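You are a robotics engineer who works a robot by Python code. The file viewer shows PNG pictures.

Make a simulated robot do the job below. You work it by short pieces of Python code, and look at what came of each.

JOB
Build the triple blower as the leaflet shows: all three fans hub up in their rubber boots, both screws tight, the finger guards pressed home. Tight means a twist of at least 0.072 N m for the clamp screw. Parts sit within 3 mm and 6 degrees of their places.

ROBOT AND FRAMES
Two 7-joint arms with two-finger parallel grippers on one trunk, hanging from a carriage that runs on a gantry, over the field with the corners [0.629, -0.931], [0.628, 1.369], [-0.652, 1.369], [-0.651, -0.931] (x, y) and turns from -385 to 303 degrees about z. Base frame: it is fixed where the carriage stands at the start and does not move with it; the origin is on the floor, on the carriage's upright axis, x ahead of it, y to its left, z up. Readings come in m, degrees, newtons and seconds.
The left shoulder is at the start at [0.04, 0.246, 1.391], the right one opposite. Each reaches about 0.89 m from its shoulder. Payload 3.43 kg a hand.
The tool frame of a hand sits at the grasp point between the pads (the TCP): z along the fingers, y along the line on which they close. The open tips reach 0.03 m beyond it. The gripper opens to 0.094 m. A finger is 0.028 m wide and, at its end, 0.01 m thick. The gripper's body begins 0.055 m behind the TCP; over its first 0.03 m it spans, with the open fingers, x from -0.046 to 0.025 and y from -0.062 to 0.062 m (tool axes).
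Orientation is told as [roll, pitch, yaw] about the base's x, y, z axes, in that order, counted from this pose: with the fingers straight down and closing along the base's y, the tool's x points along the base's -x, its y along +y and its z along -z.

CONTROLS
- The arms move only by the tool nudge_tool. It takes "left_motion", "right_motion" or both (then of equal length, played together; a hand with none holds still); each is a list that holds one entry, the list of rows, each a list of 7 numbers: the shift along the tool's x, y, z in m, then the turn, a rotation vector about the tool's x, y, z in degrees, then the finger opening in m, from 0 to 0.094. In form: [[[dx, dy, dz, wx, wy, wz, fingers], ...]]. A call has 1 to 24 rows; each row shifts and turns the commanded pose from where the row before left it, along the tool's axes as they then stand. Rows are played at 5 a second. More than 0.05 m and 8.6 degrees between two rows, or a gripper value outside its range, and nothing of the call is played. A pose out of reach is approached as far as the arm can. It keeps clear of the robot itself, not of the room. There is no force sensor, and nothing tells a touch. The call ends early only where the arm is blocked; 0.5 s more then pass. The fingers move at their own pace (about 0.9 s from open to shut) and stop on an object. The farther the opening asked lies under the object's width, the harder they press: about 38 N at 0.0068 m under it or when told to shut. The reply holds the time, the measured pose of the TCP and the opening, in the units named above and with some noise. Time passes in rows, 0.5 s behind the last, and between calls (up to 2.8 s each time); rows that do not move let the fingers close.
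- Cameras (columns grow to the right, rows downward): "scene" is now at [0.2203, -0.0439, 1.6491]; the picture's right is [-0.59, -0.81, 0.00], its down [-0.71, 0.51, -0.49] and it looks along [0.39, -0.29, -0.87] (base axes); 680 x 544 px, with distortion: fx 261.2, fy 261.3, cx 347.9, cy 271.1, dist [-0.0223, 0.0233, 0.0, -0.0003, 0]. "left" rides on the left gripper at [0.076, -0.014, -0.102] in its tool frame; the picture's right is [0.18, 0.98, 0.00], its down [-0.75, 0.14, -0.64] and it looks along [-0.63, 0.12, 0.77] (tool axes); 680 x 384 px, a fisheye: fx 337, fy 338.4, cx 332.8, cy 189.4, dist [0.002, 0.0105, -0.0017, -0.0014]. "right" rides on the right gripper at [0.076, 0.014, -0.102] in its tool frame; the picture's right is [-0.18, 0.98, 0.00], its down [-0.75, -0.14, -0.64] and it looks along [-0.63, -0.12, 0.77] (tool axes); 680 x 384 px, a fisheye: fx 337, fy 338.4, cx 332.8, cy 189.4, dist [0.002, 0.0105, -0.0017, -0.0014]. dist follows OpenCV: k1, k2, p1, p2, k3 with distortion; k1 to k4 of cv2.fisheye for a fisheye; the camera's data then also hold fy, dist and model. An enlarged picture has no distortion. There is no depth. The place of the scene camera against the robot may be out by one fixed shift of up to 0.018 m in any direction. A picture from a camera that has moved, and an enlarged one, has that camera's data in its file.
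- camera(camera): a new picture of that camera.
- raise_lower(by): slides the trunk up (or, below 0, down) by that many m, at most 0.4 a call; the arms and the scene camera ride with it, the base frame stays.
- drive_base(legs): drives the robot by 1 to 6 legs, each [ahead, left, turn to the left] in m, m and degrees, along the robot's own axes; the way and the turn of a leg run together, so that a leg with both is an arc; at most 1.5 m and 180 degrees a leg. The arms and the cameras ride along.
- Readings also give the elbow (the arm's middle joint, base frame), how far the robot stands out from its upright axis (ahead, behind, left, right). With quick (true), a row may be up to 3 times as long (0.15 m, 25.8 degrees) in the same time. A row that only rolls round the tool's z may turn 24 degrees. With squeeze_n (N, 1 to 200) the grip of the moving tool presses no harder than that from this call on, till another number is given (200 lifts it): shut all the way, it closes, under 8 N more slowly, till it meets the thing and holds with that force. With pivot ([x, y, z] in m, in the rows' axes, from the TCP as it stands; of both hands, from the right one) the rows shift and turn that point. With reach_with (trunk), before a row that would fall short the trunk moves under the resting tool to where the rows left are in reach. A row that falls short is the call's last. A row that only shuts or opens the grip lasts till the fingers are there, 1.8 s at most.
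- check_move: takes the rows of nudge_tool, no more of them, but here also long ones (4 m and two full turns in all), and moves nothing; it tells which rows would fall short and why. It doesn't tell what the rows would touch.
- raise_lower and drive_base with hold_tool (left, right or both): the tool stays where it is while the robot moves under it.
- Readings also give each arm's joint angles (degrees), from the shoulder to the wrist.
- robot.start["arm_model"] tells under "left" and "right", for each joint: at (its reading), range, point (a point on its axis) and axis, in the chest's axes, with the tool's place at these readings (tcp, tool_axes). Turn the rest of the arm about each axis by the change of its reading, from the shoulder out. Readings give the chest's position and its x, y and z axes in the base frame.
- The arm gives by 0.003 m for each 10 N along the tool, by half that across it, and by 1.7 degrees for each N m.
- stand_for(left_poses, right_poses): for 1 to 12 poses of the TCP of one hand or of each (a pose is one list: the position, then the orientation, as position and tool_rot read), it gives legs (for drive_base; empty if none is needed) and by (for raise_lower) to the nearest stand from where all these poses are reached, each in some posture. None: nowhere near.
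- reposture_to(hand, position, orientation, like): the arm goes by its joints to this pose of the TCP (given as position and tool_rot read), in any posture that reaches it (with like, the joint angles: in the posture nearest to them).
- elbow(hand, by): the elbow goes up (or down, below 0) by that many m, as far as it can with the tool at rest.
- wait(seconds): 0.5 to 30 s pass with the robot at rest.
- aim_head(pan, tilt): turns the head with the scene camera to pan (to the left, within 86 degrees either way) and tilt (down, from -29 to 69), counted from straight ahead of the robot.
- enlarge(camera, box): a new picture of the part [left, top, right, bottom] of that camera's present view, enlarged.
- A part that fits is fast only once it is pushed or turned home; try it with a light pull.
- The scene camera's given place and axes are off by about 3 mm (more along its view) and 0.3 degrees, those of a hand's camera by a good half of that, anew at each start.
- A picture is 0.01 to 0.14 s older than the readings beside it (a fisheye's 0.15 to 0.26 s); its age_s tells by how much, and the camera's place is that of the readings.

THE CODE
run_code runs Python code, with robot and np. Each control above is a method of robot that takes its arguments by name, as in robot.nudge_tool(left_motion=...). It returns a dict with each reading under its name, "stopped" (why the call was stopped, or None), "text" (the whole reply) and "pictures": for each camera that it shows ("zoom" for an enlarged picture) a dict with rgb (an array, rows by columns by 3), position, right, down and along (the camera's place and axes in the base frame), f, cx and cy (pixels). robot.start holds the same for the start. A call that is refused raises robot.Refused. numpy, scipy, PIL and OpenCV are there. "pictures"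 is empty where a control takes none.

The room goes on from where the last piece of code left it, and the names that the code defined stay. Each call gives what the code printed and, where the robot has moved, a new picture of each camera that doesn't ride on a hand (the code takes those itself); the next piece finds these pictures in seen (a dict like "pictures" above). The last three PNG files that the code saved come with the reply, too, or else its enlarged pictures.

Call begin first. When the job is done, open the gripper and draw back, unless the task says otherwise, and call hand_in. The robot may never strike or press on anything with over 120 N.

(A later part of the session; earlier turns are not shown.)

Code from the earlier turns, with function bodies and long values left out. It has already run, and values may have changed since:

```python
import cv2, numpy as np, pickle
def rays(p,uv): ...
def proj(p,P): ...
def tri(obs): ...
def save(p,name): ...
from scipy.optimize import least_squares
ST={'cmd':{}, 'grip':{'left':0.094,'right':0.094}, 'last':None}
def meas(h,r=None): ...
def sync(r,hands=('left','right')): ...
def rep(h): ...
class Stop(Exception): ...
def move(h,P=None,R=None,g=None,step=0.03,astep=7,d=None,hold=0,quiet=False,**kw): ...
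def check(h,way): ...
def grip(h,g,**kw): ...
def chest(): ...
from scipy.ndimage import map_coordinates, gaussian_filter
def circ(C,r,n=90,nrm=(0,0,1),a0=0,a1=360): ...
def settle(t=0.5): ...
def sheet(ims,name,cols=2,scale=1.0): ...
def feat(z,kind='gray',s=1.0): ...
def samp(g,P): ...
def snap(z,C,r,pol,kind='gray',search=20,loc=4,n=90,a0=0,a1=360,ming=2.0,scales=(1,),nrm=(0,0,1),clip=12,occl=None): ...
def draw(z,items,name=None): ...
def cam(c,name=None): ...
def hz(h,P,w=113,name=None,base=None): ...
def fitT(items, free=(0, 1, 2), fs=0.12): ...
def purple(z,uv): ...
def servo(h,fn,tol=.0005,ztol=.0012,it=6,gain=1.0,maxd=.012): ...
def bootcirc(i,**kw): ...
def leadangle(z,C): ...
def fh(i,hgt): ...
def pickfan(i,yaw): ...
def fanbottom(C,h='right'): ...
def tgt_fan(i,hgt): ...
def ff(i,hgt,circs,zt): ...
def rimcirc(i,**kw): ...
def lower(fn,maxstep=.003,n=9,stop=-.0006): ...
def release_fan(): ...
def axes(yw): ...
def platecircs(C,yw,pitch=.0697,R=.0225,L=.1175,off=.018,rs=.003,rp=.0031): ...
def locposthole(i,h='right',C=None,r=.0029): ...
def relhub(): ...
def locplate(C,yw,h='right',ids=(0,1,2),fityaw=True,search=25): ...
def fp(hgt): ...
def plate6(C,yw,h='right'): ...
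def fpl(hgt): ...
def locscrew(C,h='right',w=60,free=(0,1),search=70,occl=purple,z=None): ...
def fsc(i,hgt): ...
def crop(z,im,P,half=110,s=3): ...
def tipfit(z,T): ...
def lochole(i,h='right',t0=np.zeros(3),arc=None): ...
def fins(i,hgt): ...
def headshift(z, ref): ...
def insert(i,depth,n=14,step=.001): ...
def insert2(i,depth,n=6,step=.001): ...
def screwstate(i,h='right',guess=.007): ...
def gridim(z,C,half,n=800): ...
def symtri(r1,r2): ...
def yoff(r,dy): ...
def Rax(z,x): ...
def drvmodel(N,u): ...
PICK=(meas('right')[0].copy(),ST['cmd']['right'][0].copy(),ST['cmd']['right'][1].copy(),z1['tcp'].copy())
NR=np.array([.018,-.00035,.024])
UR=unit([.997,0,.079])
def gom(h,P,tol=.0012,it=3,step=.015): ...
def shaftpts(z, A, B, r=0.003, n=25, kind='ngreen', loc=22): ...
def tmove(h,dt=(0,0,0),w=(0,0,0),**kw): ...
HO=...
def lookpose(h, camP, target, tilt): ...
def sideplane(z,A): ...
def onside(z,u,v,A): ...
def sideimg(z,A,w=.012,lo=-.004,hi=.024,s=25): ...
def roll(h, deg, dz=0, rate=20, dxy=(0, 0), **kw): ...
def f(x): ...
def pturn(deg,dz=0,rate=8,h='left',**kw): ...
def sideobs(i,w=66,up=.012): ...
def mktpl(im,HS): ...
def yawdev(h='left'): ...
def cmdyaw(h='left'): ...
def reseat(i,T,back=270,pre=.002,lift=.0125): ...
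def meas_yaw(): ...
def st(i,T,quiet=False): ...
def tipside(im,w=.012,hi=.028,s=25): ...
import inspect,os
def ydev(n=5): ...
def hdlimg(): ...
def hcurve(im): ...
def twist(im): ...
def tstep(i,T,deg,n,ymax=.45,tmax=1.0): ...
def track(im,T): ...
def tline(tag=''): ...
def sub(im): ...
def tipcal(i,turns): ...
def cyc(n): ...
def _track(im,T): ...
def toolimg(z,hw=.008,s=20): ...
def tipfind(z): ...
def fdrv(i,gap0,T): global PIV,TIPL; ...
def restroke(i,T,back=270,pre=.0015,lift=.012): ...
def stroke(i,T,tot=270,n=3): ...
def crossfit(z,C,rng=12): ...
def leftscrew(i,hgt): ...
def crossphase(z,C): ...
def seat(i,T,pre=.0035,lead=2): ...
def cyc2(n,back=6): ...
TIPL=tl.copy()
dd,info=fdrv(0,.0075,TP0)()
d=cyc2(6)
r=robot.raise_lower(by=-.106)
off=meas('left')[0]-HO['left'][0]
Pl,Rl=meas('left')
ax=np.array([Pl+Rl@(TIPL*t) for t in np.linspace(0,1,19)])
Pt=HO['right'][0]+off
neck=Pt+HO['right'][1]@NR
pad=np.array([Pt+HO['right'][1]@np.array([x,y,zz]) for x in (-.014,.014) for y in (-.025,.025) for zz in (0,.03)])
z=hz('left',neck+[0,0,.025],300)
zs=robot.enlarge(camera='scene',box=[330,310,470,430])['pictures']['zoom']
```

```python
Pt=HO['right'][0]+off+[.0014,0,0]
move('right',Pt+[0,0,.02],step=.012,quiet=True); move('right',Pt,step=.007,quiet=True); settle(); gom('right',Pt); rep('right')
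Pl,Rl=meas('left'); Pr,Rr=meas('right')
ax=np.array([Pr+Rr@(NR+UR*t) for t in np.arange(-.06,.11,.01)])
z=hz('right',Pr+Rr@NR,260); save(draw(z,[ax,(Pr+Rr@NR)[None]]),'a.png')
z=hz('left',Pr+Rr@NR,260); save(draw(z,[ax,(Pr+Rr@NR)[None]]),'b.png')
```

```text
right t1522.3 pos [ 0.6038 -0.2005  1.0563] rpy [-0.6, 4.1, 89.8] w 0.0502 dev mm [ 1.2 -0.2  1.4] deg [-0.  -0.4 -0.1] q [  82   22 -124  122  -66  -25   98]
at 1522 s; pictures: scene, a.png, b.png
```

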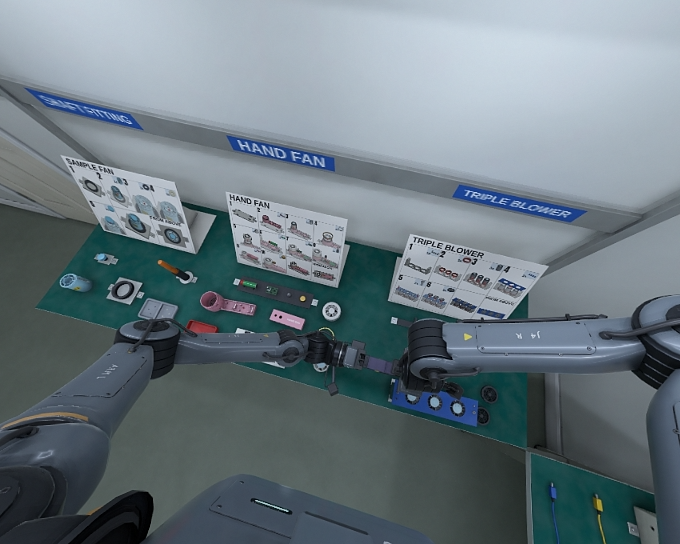

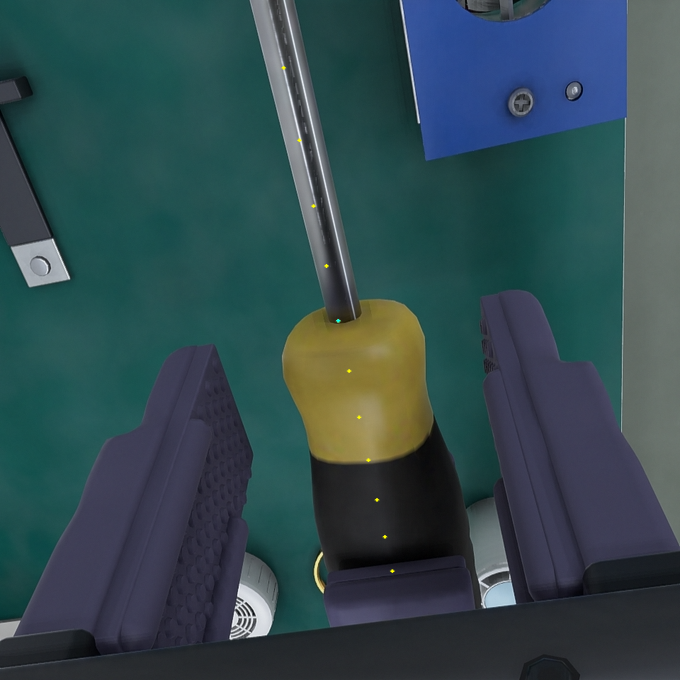

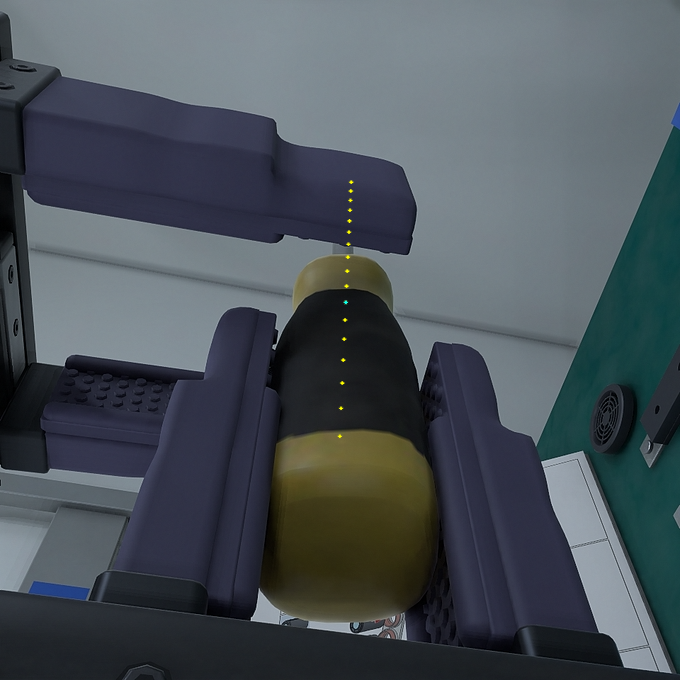

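```python
move('right',d=[-.0004,0,.001],quiet=True)
grip('right',0.0,squeeze_n=38); settle(); rep('right'); rep('left')
w=ST['last']['right_grip_width']; assert .025<w<.030
grip('left',.06); settle(); rep('right')
z=hz('right',Pr+Rr@NR,260); a1=z['rgb']
move('left',d=[0,.03,0],step=.008,quiet=True); move('left',d=[0,.09,0],step=.015); settle(); rep('right')
Pr,Rr=meas('right'); ax=np.array([Pr+Rr@(NR+UR*t) for t in np.arange(-.10,.11,.01)])
z=hz('right',Pr+Rr@NR,300); save(draw(z,[ax,(Pr+Rr@NR)[None]]),'a.png')
z=hz('left',Pr+Rr@NR,200); save(draw(z,[ax,(Pr+Rr@NR)[None]]),'b.png')
```

```text
right t1523.7 pos [ 0.6023 -0.2001  1.0571] rpy [-0.5, 4.1, 89.8] w 0.0276 dev mm [0.1 0.2 1.2] deg [-0.  -0.3 -0.1] q [  82   22 -124  123  -66  -25   99] 
right t1524.2 pos [ 0.6023 -0.2001  1.0571] rpy [-0.5, 4.1, 89.9] w 0.0276 dev mm [0.1 0.2 1.2] deg [-0.  -0.3  0. ] q [  82   22 -124  123  -66  -25   99] 
left t1524.2 pos [ 0.6034 -0.1427  1.0325] rpy [-90.9, -0.2, -0.1] w 0.0293 dev mm [ 0.3  0.  -0.1] deg [-0.   0.   0.1] q [ 26  32 -92  87   2  35 116] 
left t1525.2 pos [ 0.6032 -0.1427  1.0325] rpy [-90.9, -0.2, -0.1] w 0.0596 dev mm [ 0.1  0.  -0.1] deg [-0.   0.   0.1] q [ 26  32 -92  87   2  35 116] 
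right t1525.7 pos [ 0.6025 -0.2001  1.0569] rpy [-0.6, 4.1, 89.8] w 0.0276 dev mm [0.3 0.2 1. ] deg [-0.  -0.4 -0.1] q [  82   22 -124  123  -66  -25   99] 
left t1528.7 pos [ 0.6018 -0.0235  1.0317] rpy [-90.9, -0.2, -0.1] w 0.0596 dev mm [-1.3 -0.8 -0.9] deg [-0.   0.   0.1] q [ 25  47 -90  91   0  46 115] 
right t1529.2 pos [ 0.6026 -0.1998  1.0566] rpy [-0.6, 4.1, 89.8] w 0.0276 dev mm [0.4 0.5 0.7] deg [-0.  -0.4 -0.1] q [  82   22 -124  123  -66  -25   99]
at 1529 s; pictures: scene, a.png, b.png
```

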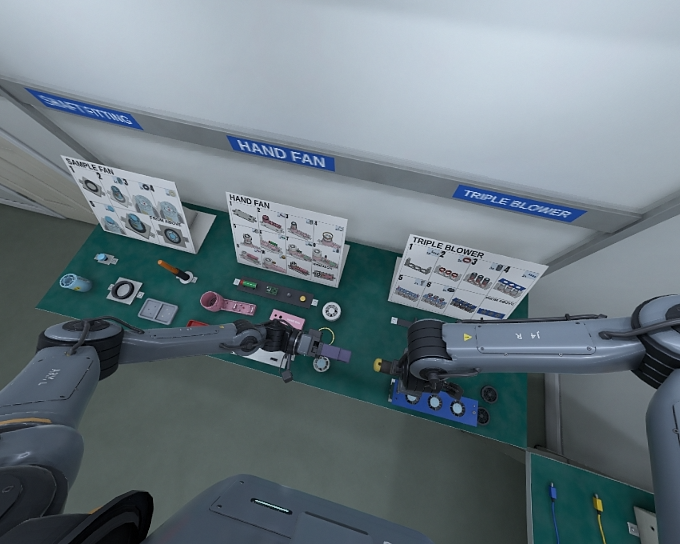

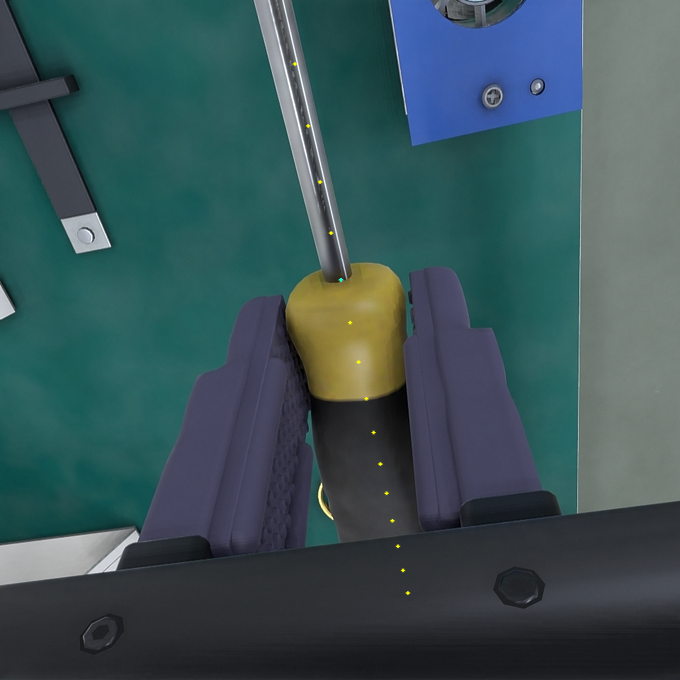

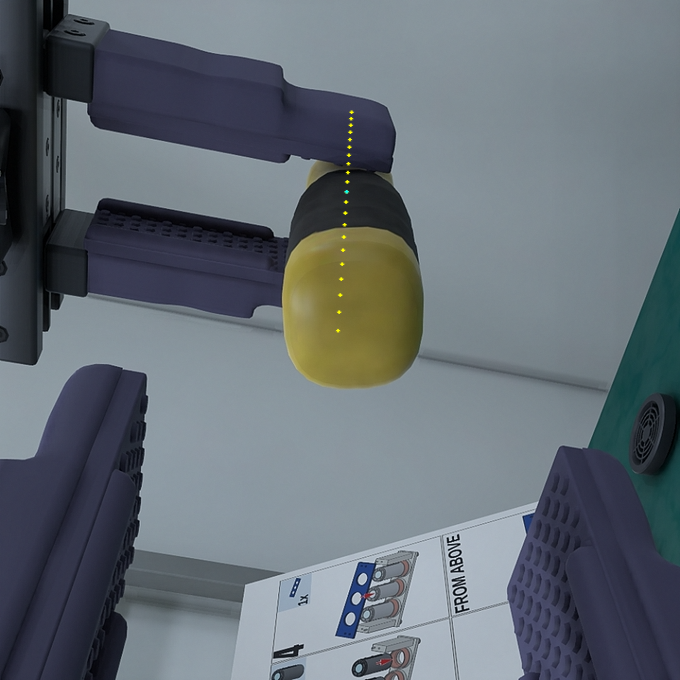

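```python
print(PICK)
move('left',[.61,.12,1.09],[-55,0,0],g=.094,quiet=True); move('left',[.615,.30,1.10],-10)
r=robot.raise_lower(by=-.07); sync(r); settle(); sync(ST['last']); print(r['stopped'],chest()); rep('right')
check('right',[([.63,-.50,.98],150),([.6795,-.604,.90],178.7),([.6795,-.604,.814],178.7)])
move('right',[.63,-.50,.98],150,step=.025,astep=6,quiet=True); move('right',[.6795,-.604,.89],178.7,step=.02,astep=6); settle()
Pr,Rr=meas('right'); ax=np.array([Pr+Rr@(NR+UR*t) for t in np.arange(-.10,.11,.01)])
p=cam('right'); save(p,'a.png')
z=hz('right',Pr+Rr@(NR+UR*.04),330); save(draw(z,[ax,(Pr+Rr@NR)[None]]),'b.png')
```

```text
(array([ 0.6785, -0.6036,  0.814 ]), array([ 0.6798, -0.6019,  0.8155]), array([[ 0.9997, -0.0227,  0.    ],
       [-0.0227, -0.9997,  0.    ],
       [-0.    , -0.    , -1.    ]]), array([ 0.6796, -0.6042,  0.814 ]))
left t1533.3 pos [0.6153 0.2959 1.0959] rpy [0.1, 0.2, -10.2] w 0.0935 dev mm [ 0.3 -4.1 -4.1] deg [ 0.1  0.2 -0.2] q [ 54  81 -84 128 -70 -22 122] 
None [ 0.3341 -0.0718  1.4425]
right t1535.3 pos [ 0.6031 -0.1999  0.9865] rpy [-0.6, 4.1, 89.8] w 0.0276 dev mm [0. 0. 0.] deg [0. 0. 0.] q [  83   21 -124  123  -66  -25   99] 
every row is in reach
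right t1540.3 pos [ 0.6785 -0.6027  0.8903] rpy [0.0, -0.4, 178.6] w 0.0275 dev mm [-1.   1.3  0.3] deg [ 0.   0.4 -0.1] q [  73   70 -124   85  -40   -2  -73]
at 1541 s; pictures: scene, a.png, b.png
```

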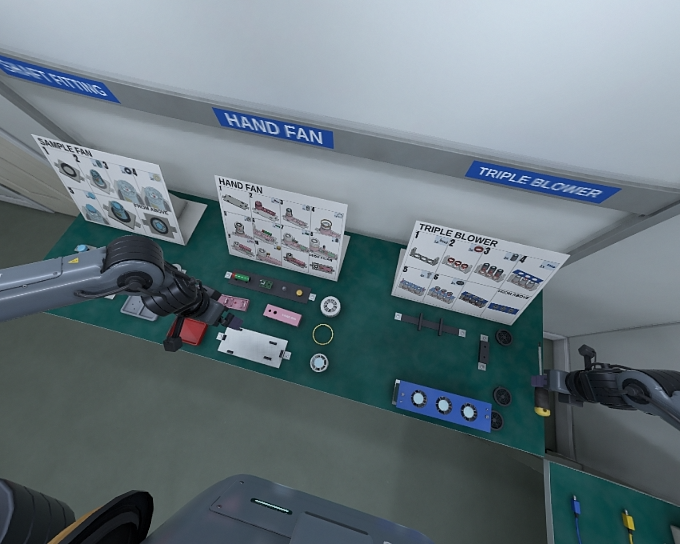

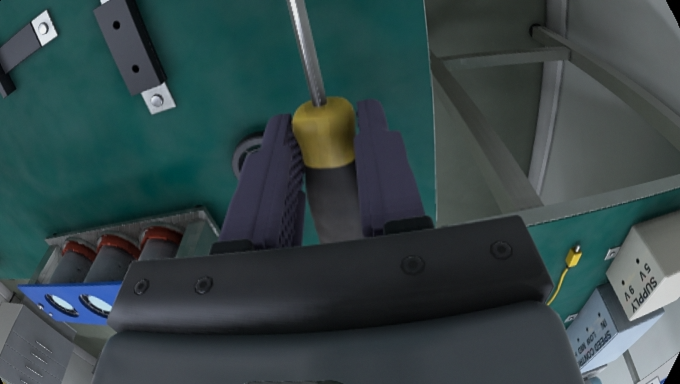

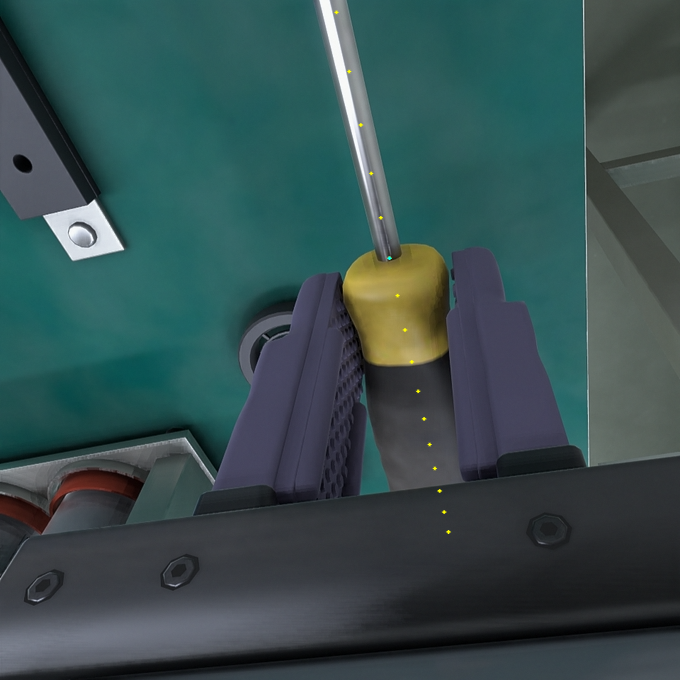

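```python
move('right',[.6795,-.604,.83],step=.012,quiet=True); move('right',[.6795,-.604,.8145],step=.004,quiet=True); settle(); rep('right')
Pr,Rr=meas('right'); ax=np.array([Pr+Rr@(NR+UR*t) for t in np.arange(-.10,.11,.01)])
z=hz('right',Pr+Rr@(NR+UR*.04),330); save(draw(z,[ax,(Pr+Rr@NR)[None]]),'b.png')
zs=robot.enlarge(camera='scene',box=[470,320,590,440])['pictures']['zoom']; save(zs,'a.png')
```

```text
right t1544.2 pos [ 0.6774 -0.6057  0.8173] rpy [0.0, -0.4, 178.6] w 0.0275 dev mm [-2.1 -1.7  2.8] deg [ 0.   0.4 -0.1] q [  58   60 -120   69  -31    3  -73]
at 1544 s; pictures: scene, b.png, a.png
```

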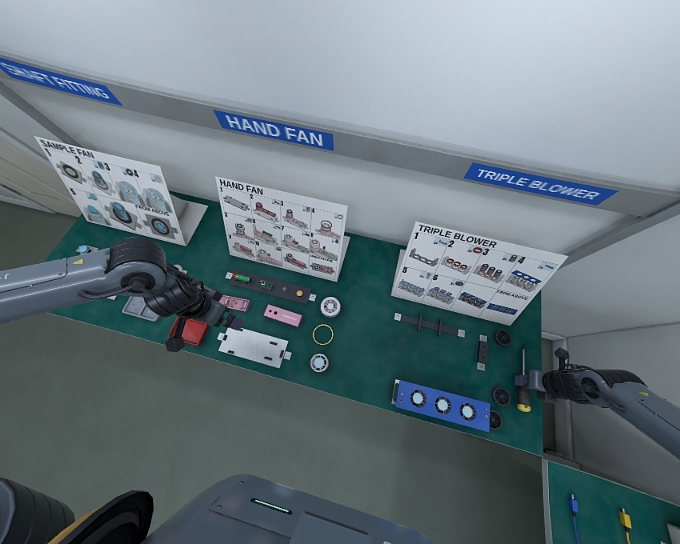

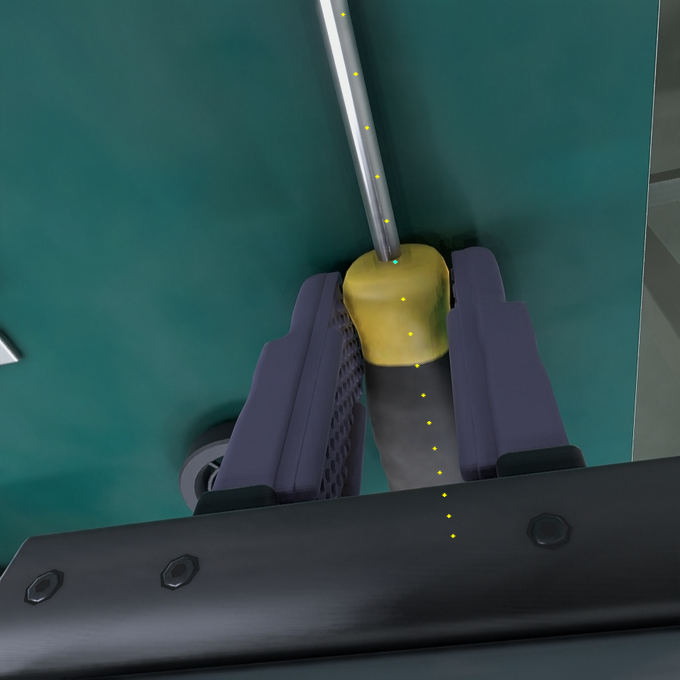

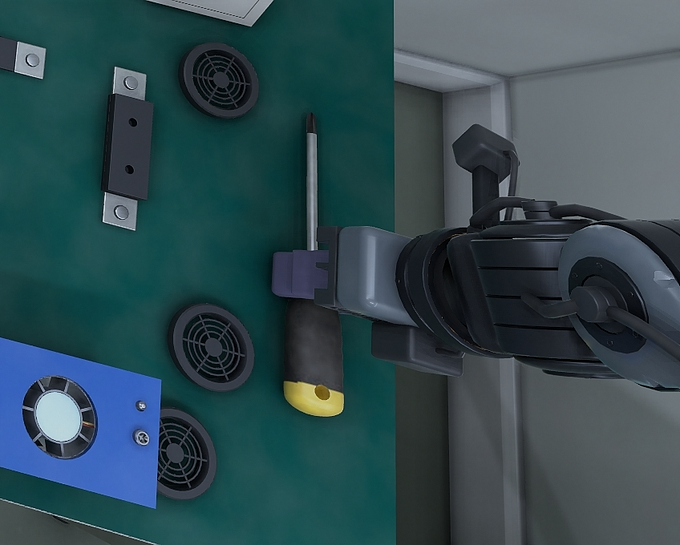

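```python
move('right',d=[0,0,-.0015],step=.002); grip('right',.05); settle()
move('right',d=[0,0,.05],step=.01,quiet=True); move('right',[.68,-.59,.95],g=.094,step=.02); settle()
zs=robot.enlarge(camera='scene',box=[470,320,590,440])['pictures']['zoom']; save(zs,'a.png')
save(cam('right'),'b.png')
```

```text
right t1544.5 pos [ 0.6774 -0.6058  0.8172] rpy [-0.1, -0.4, 178.6] w 0.0275 dev mm [-2.1 -1.8  4.2] deg [ 0.1  0.4 -0.1] q [  58   60 -120   69  -31    3  -73] 
right t1545.4 pos [ 0.6784 -0.6052  0.8145] rpy [-0.1, -0.4, 178.6] w 0.0495 dev mm [-1.1 -1.2  1.5] deg [ 0.1  0.4 -0.1] q [  58   60 -120   69  -31    3  -73] 
right t1549.0 pos [ 0.6798 -0.5913  0.9518] rpy [0.0, -0.3, 178.7] w 0.0936 dev mm [-0.2 -1.3  1.8] deg [0.  0.3 0. ] q [  75   77 -115   94  -51   -6  -74]
at 1550 s; pictures: scene, a.png, b.png
```

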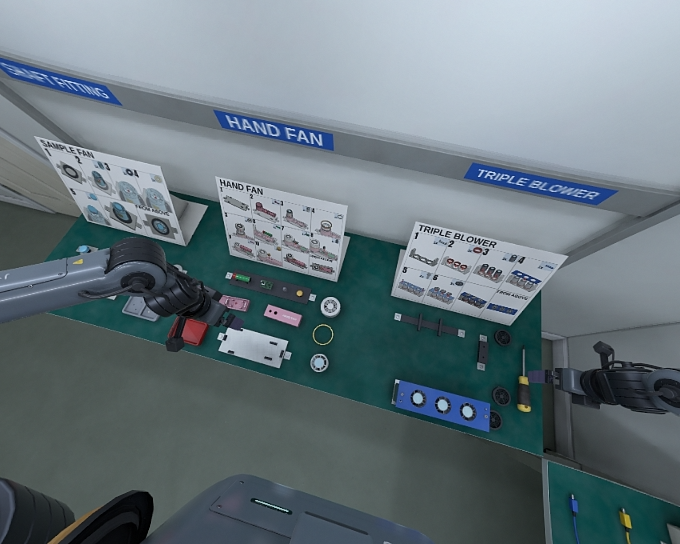

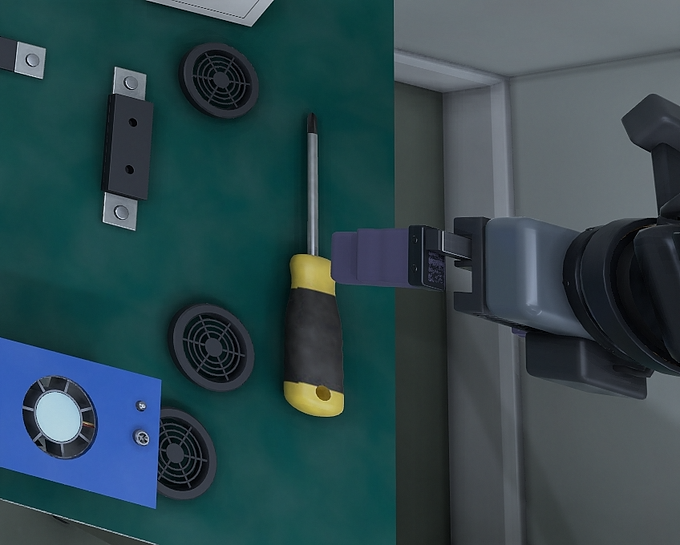

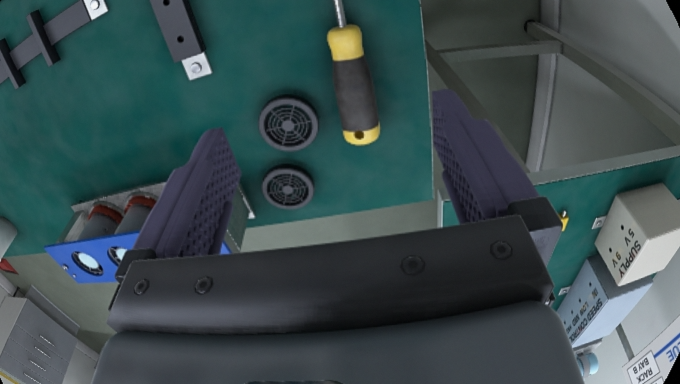

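```python
z=robot.enlarge(camera='scene',box=[415,268,510,328])['pictures']['zoom']; save(z,'a.png')
z1=hz('right',[.620,-.545,.788],90); save(z1,'b.png')
z2=hz('right',[.545,-.525,.788],110); save(z2,'c.png')
```

```text
at 1550 s; pictures: a.png, b.png, c.png
```

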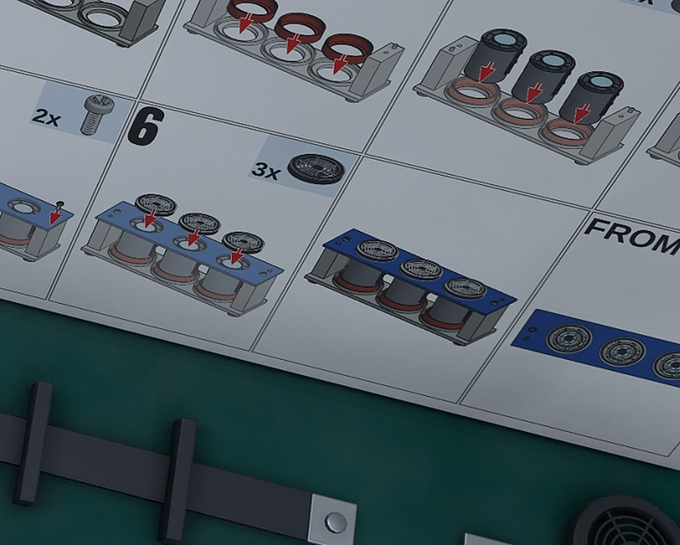

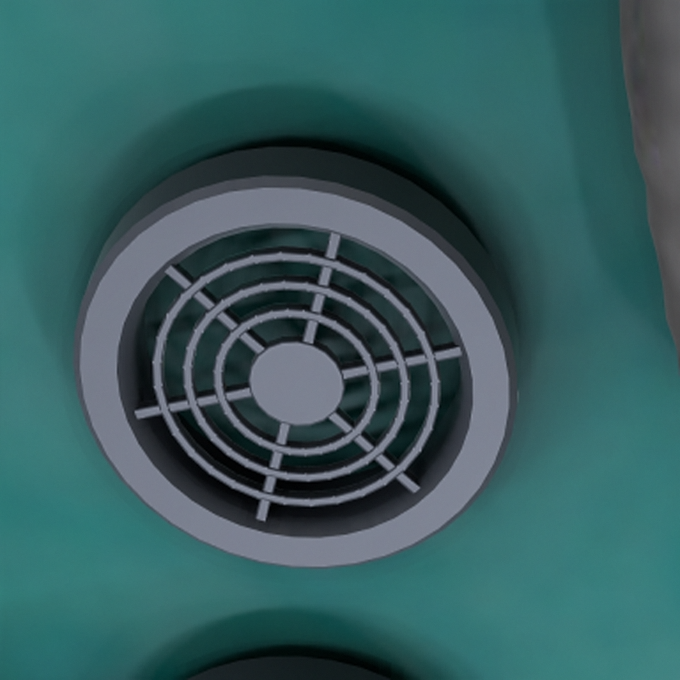

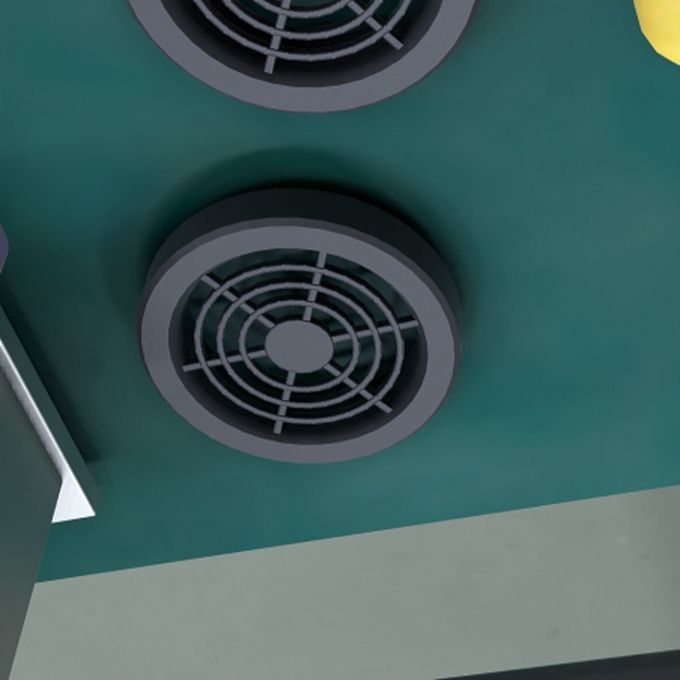

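```python
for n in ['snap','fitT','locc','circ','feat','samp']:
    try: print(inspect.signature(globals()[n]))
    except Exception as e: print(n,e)
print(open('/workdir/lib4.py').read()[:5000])
move('right',[.59,-.53,.92],91.2,step=.02); settle()
z1b=hz('right',[.620,-.545,.788],100); z2b=hz('right',[.545,-.525,.788],100); sheet([z1b['rgb'],z2b['rgb']],'a.png',2,1)
```

```text
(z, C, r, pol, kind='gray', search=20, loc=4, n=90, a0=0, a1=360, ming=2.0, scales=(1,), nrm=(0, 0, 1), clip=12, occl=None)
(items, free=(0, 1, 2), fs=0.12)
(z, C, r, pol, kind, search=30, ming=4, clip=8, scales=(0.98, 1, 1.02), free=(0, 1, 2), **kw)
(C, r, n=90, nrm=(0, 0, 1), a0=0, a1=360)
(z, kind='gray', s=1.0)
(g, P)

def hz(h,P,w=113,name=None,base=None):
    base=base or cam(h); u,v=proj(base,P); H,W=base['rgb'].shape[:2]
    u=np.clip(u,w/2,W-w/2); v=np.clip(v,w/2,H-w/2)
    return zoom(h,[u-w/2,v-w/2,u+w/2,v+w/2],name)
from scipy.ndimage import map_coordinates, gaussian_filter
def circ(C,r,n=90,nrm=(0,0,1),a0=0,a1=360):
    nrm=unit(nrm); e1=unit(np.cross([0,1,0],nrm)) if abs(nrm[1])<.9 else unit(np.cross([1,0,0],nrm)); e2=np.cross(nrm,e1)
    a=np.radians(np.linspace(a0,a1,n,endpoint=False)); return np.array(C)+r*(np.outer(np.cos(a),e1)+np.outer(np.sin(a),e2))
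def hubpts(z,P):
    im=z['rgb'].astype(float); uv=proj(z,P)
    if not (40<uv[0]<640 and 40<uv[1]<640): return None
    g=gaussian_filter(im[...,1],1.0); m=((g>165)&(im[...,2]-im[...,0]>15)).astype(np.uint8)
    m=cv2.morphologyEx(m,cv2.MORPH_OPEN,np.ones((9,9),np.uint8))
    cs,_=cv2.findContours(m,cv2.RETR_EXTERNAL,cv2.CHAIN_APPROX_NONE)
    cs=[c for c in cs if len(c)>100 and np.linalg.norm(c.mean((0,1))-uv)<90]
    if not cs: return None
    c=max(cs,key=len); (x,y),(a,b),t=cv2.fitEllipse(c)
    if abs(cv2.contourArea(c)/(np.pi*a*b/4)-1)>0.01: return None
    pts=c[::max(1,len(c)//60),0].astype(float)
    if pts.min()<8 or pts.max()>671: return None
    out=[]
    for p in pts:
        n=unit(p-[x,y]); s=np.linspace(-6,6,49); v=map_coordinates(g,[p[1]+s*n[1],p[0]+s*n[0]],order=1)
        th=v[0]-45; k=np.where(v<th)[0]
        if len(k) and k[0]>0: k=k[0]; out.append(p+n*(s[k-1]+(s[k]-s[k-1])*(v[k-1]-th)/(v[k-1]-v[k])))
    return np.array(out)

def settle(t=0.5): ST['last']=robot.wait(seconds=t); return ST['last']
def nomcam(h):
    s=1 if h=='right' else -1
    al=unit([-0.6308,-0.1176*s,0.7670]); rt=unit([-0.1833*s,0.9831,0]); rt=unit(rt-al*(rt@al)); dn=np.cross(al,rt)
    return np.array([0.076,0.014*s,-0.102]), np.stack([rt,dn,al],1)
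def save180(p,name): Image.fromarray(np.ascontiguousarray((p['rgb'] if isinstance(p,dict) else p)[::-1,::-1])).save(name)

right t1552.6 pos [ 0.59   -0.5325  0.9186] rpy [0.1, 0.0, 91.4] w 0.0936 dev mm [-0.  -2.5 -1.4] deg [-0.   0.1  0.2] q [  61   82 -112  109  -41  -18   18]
at 1553 s; pictures: scene, a.png
```

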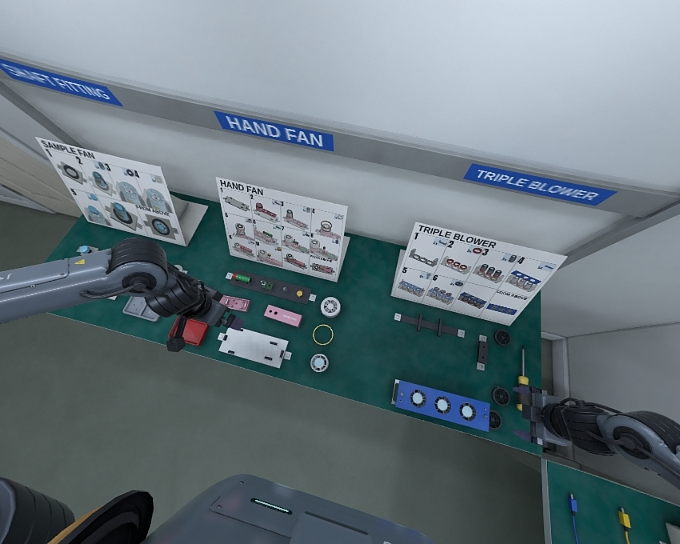

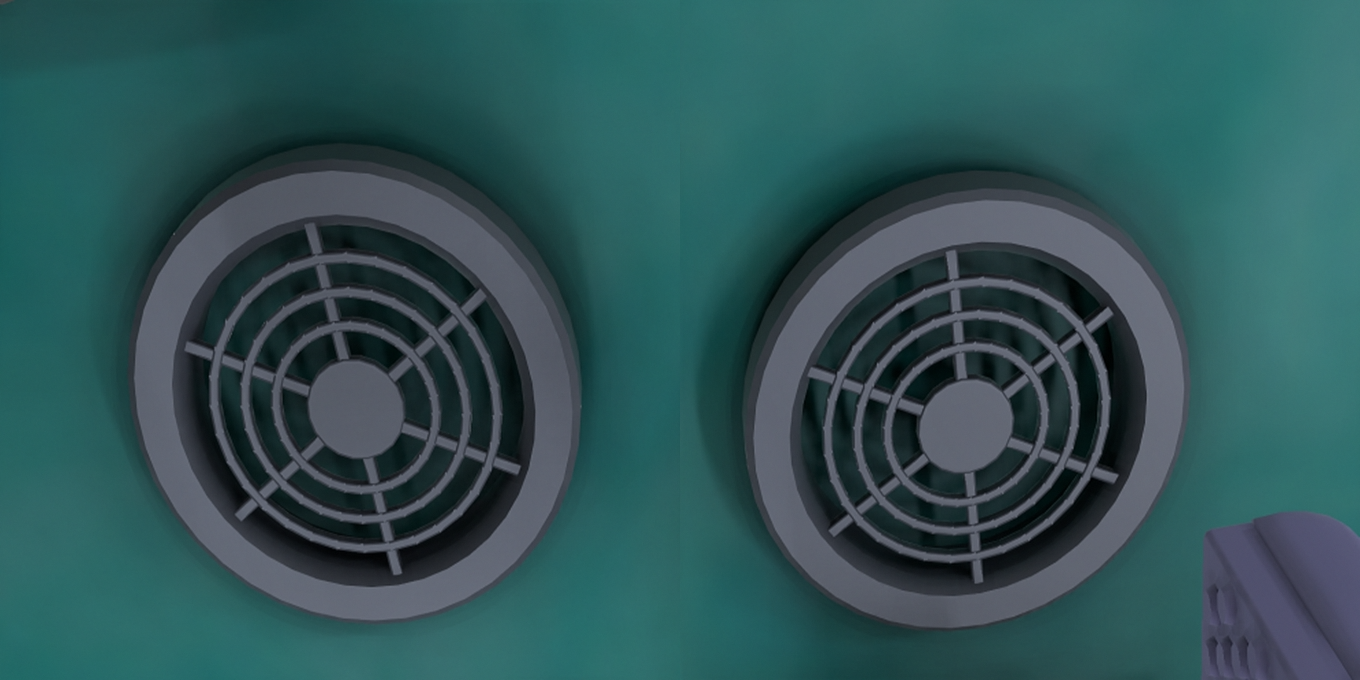

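```python
def fitguard(zs,uvs):
    X,e=tri([(z,*uv) for z,uv in zip(zs,uvs)]); print('hub',X,e*1000)
    C=X+[0,0,.001]; r0=[]
    z=zs[1]; ri,ro=.0205,.0255; obs=[]
    for it in range(2):
        obs=[]
        for z in zs:
            obs.append((z,snap(z,C,ri,1,'r',search=20 if it==0 else 0,loc=5,ming=3,scales=(.94,.97,1,1.03,1.06) if it==0 else (1,)),0)); obs.append((z,snap(z,C,ro,-1,'r',search=20 if it==0 else 0,loc=5,ming=3,scales=(.94,.97,1,1.03,1.06) if it==0 else (1,)),1))
        def f(x):
            out=[]
            for z,p,k in obs:
                d=rays(z,p); o=np.array(z['position']); Q=o+d*((x[2]-o[2])/d[:,2])[:,None]; out.append((np.linalg.norm(Q[:,:2]-x[:2],axis=1)-x[3+k])*1000)
            return np.concatenate(out)
        s=least_squares(f,np.r_[C,ri,ro],loss='soft_l1',f_scale=.1,x_scale=.001); C=s.x[:3]; ri,ro=s.x[3:]
    print('top',C,'ri %.2f ro %.2f rms %.2f'%(ri*1000,ro*1000,np.sqrt(np.mean(s.fun**2)))); return C,ri,ro,obs
def spokes(z,C,dz=.001):
    g=feat(z,'r',.8); a=np.arange(0,360,1.); v=0
    for r_ in (.0068,.0108,.0142,.018): v=v+samp(g,proj(z,circ(C-[0,0,dz],r_,360)))
    f=sum((v*np.exp(1j*6*np.radians(a))).mean()*1 for _ in [0]); a0=np.degrees(np.angle(f))/6
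    fold=v.reshape(6,60).mean(0); k=gaussian_filter(fold,1.5,mode='wrap').argmax(); return round(a0%60,1),k,round(abs(f),1)
G1,gri,gro,obs=fitguard([z1,z1b],[(297,383),(356,409)]); print(spokes(z1,G1),spokes(z1b,G1))
G2,gri2,gro2,obs2=fitguard([z2,z2b],[(299,346),(965-680,425)]); print(spokes(z2,G2),spokes(z2b,G2))
sheet([draw(z1,[circ(G1,gri),circ(G1,gro),circ(G1-[0,0,.008],gro+.001)]),draw(z1b,[circ(G1,gri),circ(G1,gro),circ(G1-[0,0,.008],gro+.001)])],'a.png',2,1)
```

```text
hub [ 0.619  -0.5405  0.7913] [0.4832 0.4832]
top [ 0.619  -0.5403  0.7926] ri 21.72 ro 26.24 rms 0.34
(np.float64(30.2), np.int64(31), np.float64(29.5)) (np.float64(30.6), np.int64(30), np.float64(29.4))
hub [ 0.5477 -0.5192  0.7918] [0.3464 0.3464]
top [ 0.5477 -0.519   0.7927] ri 21.73 ro 26.24 rms 0.31
(np.float64(32.2), np.int64(32), np.float64(29.5)) (np.float64(32.0), np.int64(32), np.float64(32.4))
at 1553 s; pictures: a.png
```

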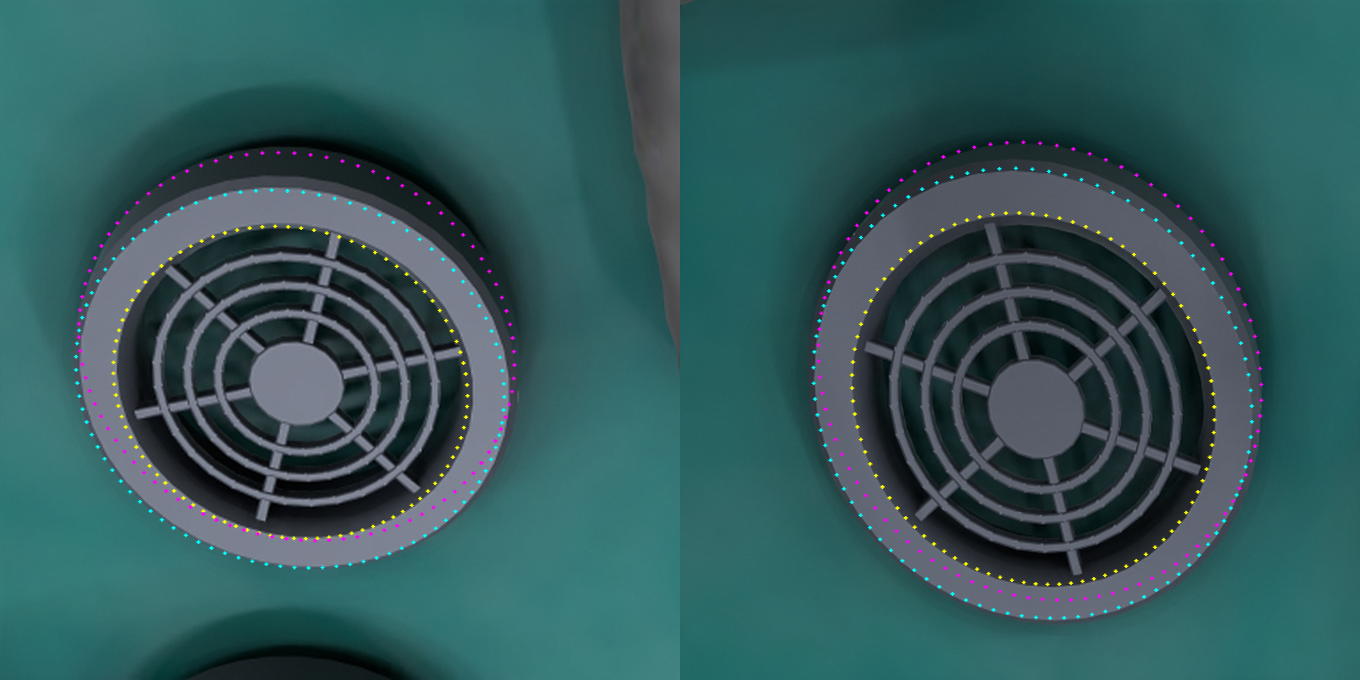

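```python
GRI,GRO=.02172,.02624
def locguard(C,h='right',w=None,search=25,z=None,free=(0,1,2)):
    C=np.array(C)
    if z is None:
        base=cam(h); dist=np.linalg.norm(C-base['position']); z=hz(h,C,w or min(370,337*.085/dist),base=base)
    a=snap(z,C,GRI,1,'r',search=search,loc=5,ming=3,scales=(.98,1,1.02),occl=purple2); t=fitT([(z,a,C,GRI)])[0]; C=C+t
    for loc in (4,3):
        a=snap(z,C,GRI,1,'r',search=0,loc=loc,ming=3,occl=purple2); b=snap(z,C,GRO,-1,'r',search=0,loc=loc,ming=3,occl=purple2)
        t,rms,nn,N=fitT([(z,a,C,GRI),(z,b,C,GRO)],free); C=C+t
    ST['img']=draw(z,[a,b]); return C,z,(round(rms,3),nn,N)
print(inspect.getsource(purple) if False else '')
purple2=None
move('right',[G1[0],G1[1],.85],111.2,g=.064,step=.015); settle()
C,z,q=locguard(G1); print(C,q,'in tool',z['R'].T@(C-z['tcp'])*1000); save(ST['img'],'a.png'); save(cam('right'),'b.png')
```

```text
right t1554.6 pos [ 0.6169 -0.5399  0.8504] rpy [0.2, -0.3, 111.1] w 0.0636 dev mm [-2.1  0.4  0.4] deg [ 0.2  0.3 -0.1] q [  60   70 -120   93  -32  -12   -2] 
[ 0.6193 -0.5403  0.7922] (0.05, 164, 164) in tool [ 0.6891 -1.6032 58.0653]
at 1555 s; pictures: scene, a.png, b.png
```

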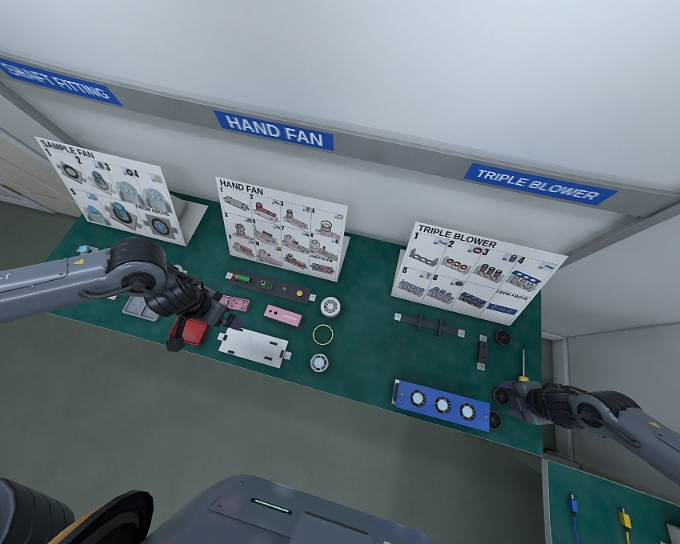

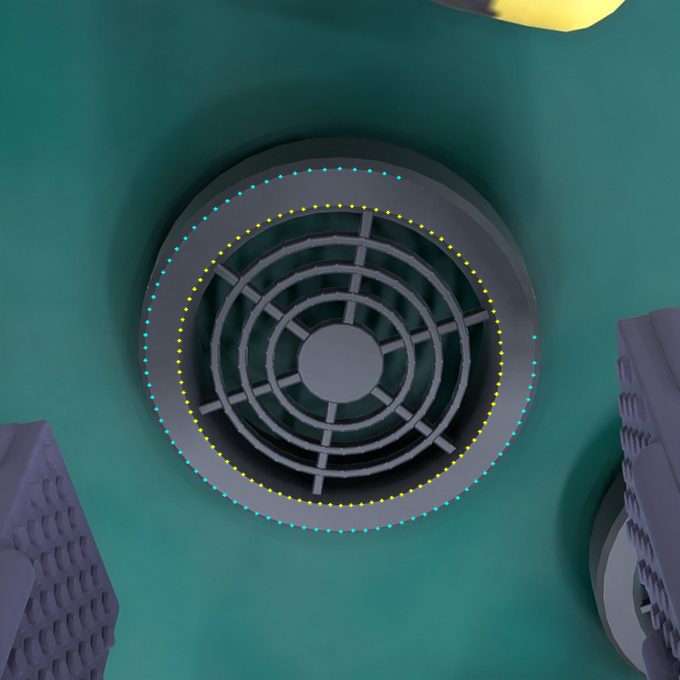

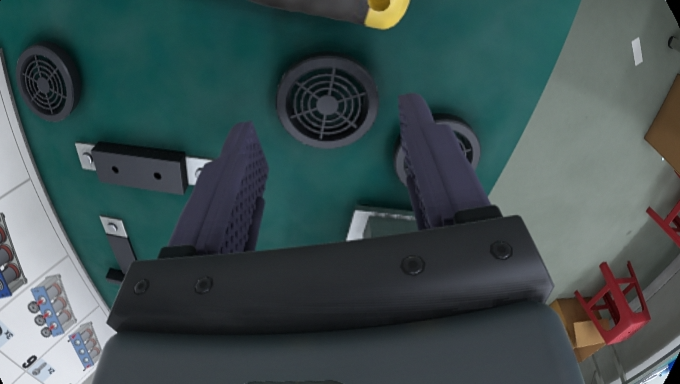

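```python
def fguard(C0,gt):
    def fn():
        C,z,q=locguard(ST.get('G',C0)); ST['G']=C; ct=z['R'].T@(C-z['tcp'])
        if q[1]<70 or q[0]>.15: save(ST['img'],'a.png'); raise Stop('bad guard fit %s'%(q,))
        return z['R']@(ct-np.array(gt)),(np.round(ct*1000,2),q)
    return fn
ST['G']=C
servo('right',fguard(C,[0,-.00035,.036]),tol=.0008,ztol=.002,gain=.9,it=4)
d,info=fguard(C,[0,-.00035,.0235])(); move('right',d=d*[.5,.5,1],step=.004,quiet=True); settle()
d,info=fguard(C,[0,-.00035,.0235])(); print(d*1000,info); rep('right'); save(ST['img'],'a.png')
```

```text
servo 0 [  1.13  -0.06 -22.08] (array([ 0.56, -1.46, 58.07]), (0.046, 163, 163))
Traceback (most recent call last):
  File "code168", line 9, in <module>
    servo('right',fguard(C,[0,-.00035,.036]),tol=.0008,ztol=.002,gain=.9,it=4)
    ~~~~~^^^^^^^^^^^^^^^^^^^^^^^^^^^^^^^^^^^^^^^^^^^^^^^^^^^^^^^^^^^^^^^^^^^^^
Stop: servo error too large
at 1556 s; pictures: scene, 3292_zoom.png
```

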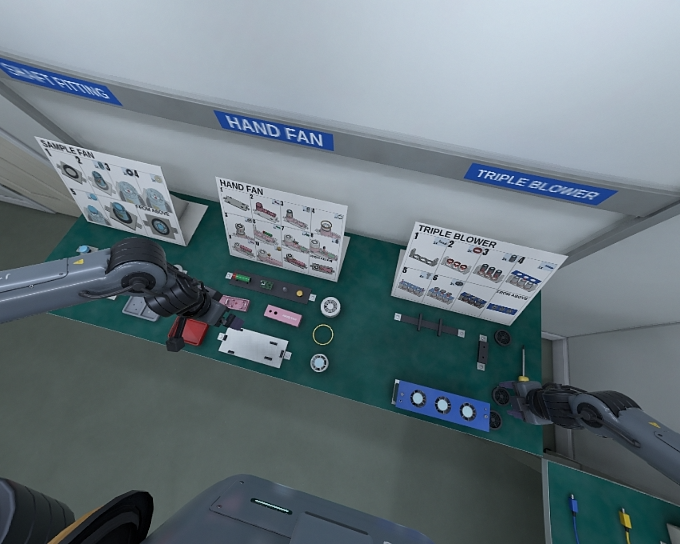

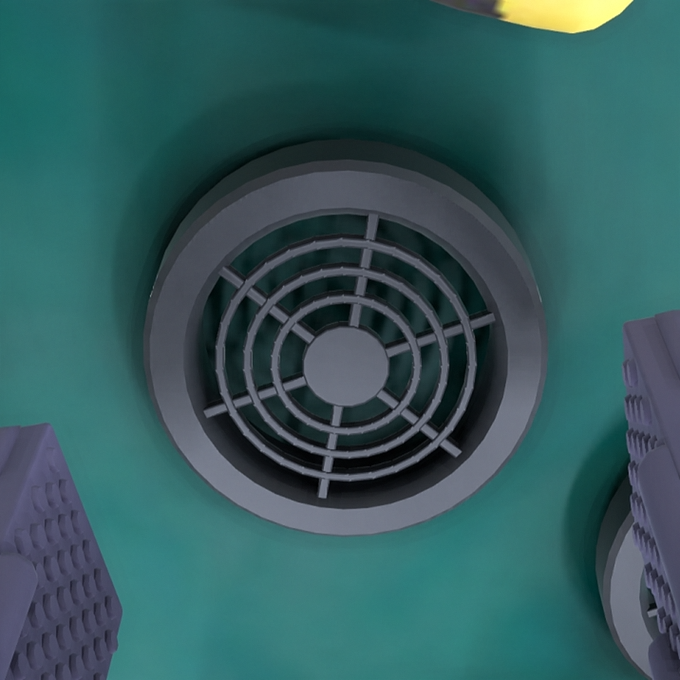

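```python
def descend(C):
    ST['G']=C
    d,info=fguard(C,[0,-.00035,.036])(); assert np.linalg.norm(d[:2])<.008 and -.035<d[2]<0; move('right',d=d,step=.008,quiet=True); settle()
    servo('right',fguard(C,[0,-.00035,.036]),tol=.0008,ztol=.002,gain=.9,it=4)
    d,info=fguard(C,[0,-.00035,.0235])(); move('right',d=d*[.5,.5,1],step=.004,quiet=True); settle()
    d,info=fguard(C,[0,-.00035,.0235])(); print(d*1000,info); rep('right'); save(ST['img'],'a.png'); return d
d=descend(C)
```

```text
servo 0 [-0.8   0.86 -0.21] (array([-1.09,  0.09, 36.22]), (0.047, 144, 144))
  servo 1 [ 0.5   0.22 -0.18] (array([-0.03, -0.9 , 36.17]), (0.051, 139, 139))
[-0.7926  0.1211 -0.5702] (array([-0.39,  0.35, 24.07]), (0.051, 121, 126))
right t1560.2 pos [ 0.6204 -0.5413  0.8155] rpy [0.2, -0.3, 111.0] w 0.0636 dev mm [ 0.8 -1.8  0.1] deg [ 0.2  0.3 -0.2] q [  56   65 -120   86  -28  -10   -2]
at 1560 s; pictures: scene, a.png
```

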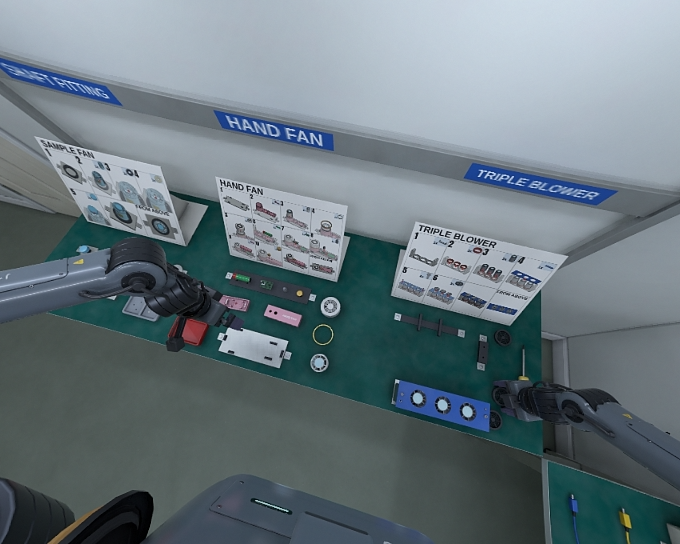

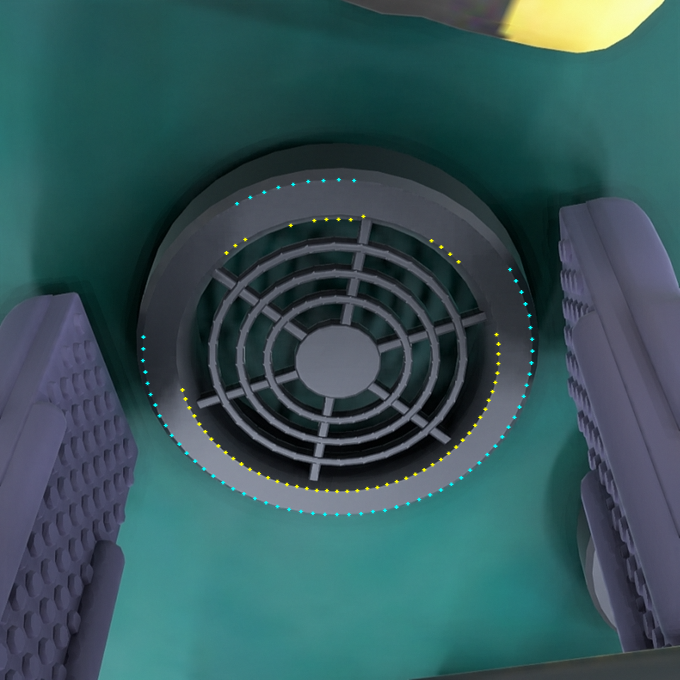

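```python
grip('right',0.0,squeeze_n=25); settle(); rep('right')
move('right',d=[0,0,.02],step=.005,quiet=True); settle()
Pr,Rr=meas('right'); C,z,q=locguard(Pr+Rr@np.array([0,0,.024])); GT=z['R'].T@(C-z['tcp']); print('in tool',GT*1000,q); save(ST['img'],'a.png')
move('right',[.615,-.535,.95],step=.02)
check('left',[([.58,.05,1.03],[0,-25,-60]),([.55,-.12,.94],[0,-45,-90])])
```

```text
right t1561.3 pos [ 0.6203 -0.5408  0.8155] rpy [0.2, -0.2, 111.0] w 0.0531 dev mm [ 0.7 -1.3  0.1] deg [ 0.1  0.3 -0.2] q [  56   65 -120   86  -28  -10   -2] 
right t1561.8 pos [ 0.6203 -0.5409  0.8155] rpy [0.2, -0.2, 111.0] w 0.0531 dev mm [ 0.7 -1.4  0.1] deg [ 0.1  0.3 -0.2] q [  56   65 -120   86  -28  -10   -2] 
in tool [-1.3053 -0.603  24.7539] (0.117, 107, 112)
right t1565.6 pos [ 0.6122 -0.5358  0.9489] rpy [0.2, -0.2, 111.0] w 0.0531 dev mm [-2.8 -0.8 -1.1] deg [ 0.1  0.3 -0.2] q [  68   83 -112  110  -48  -16    0] 
every row is in reach
at 1566 s; pictures: scene, a.png
```

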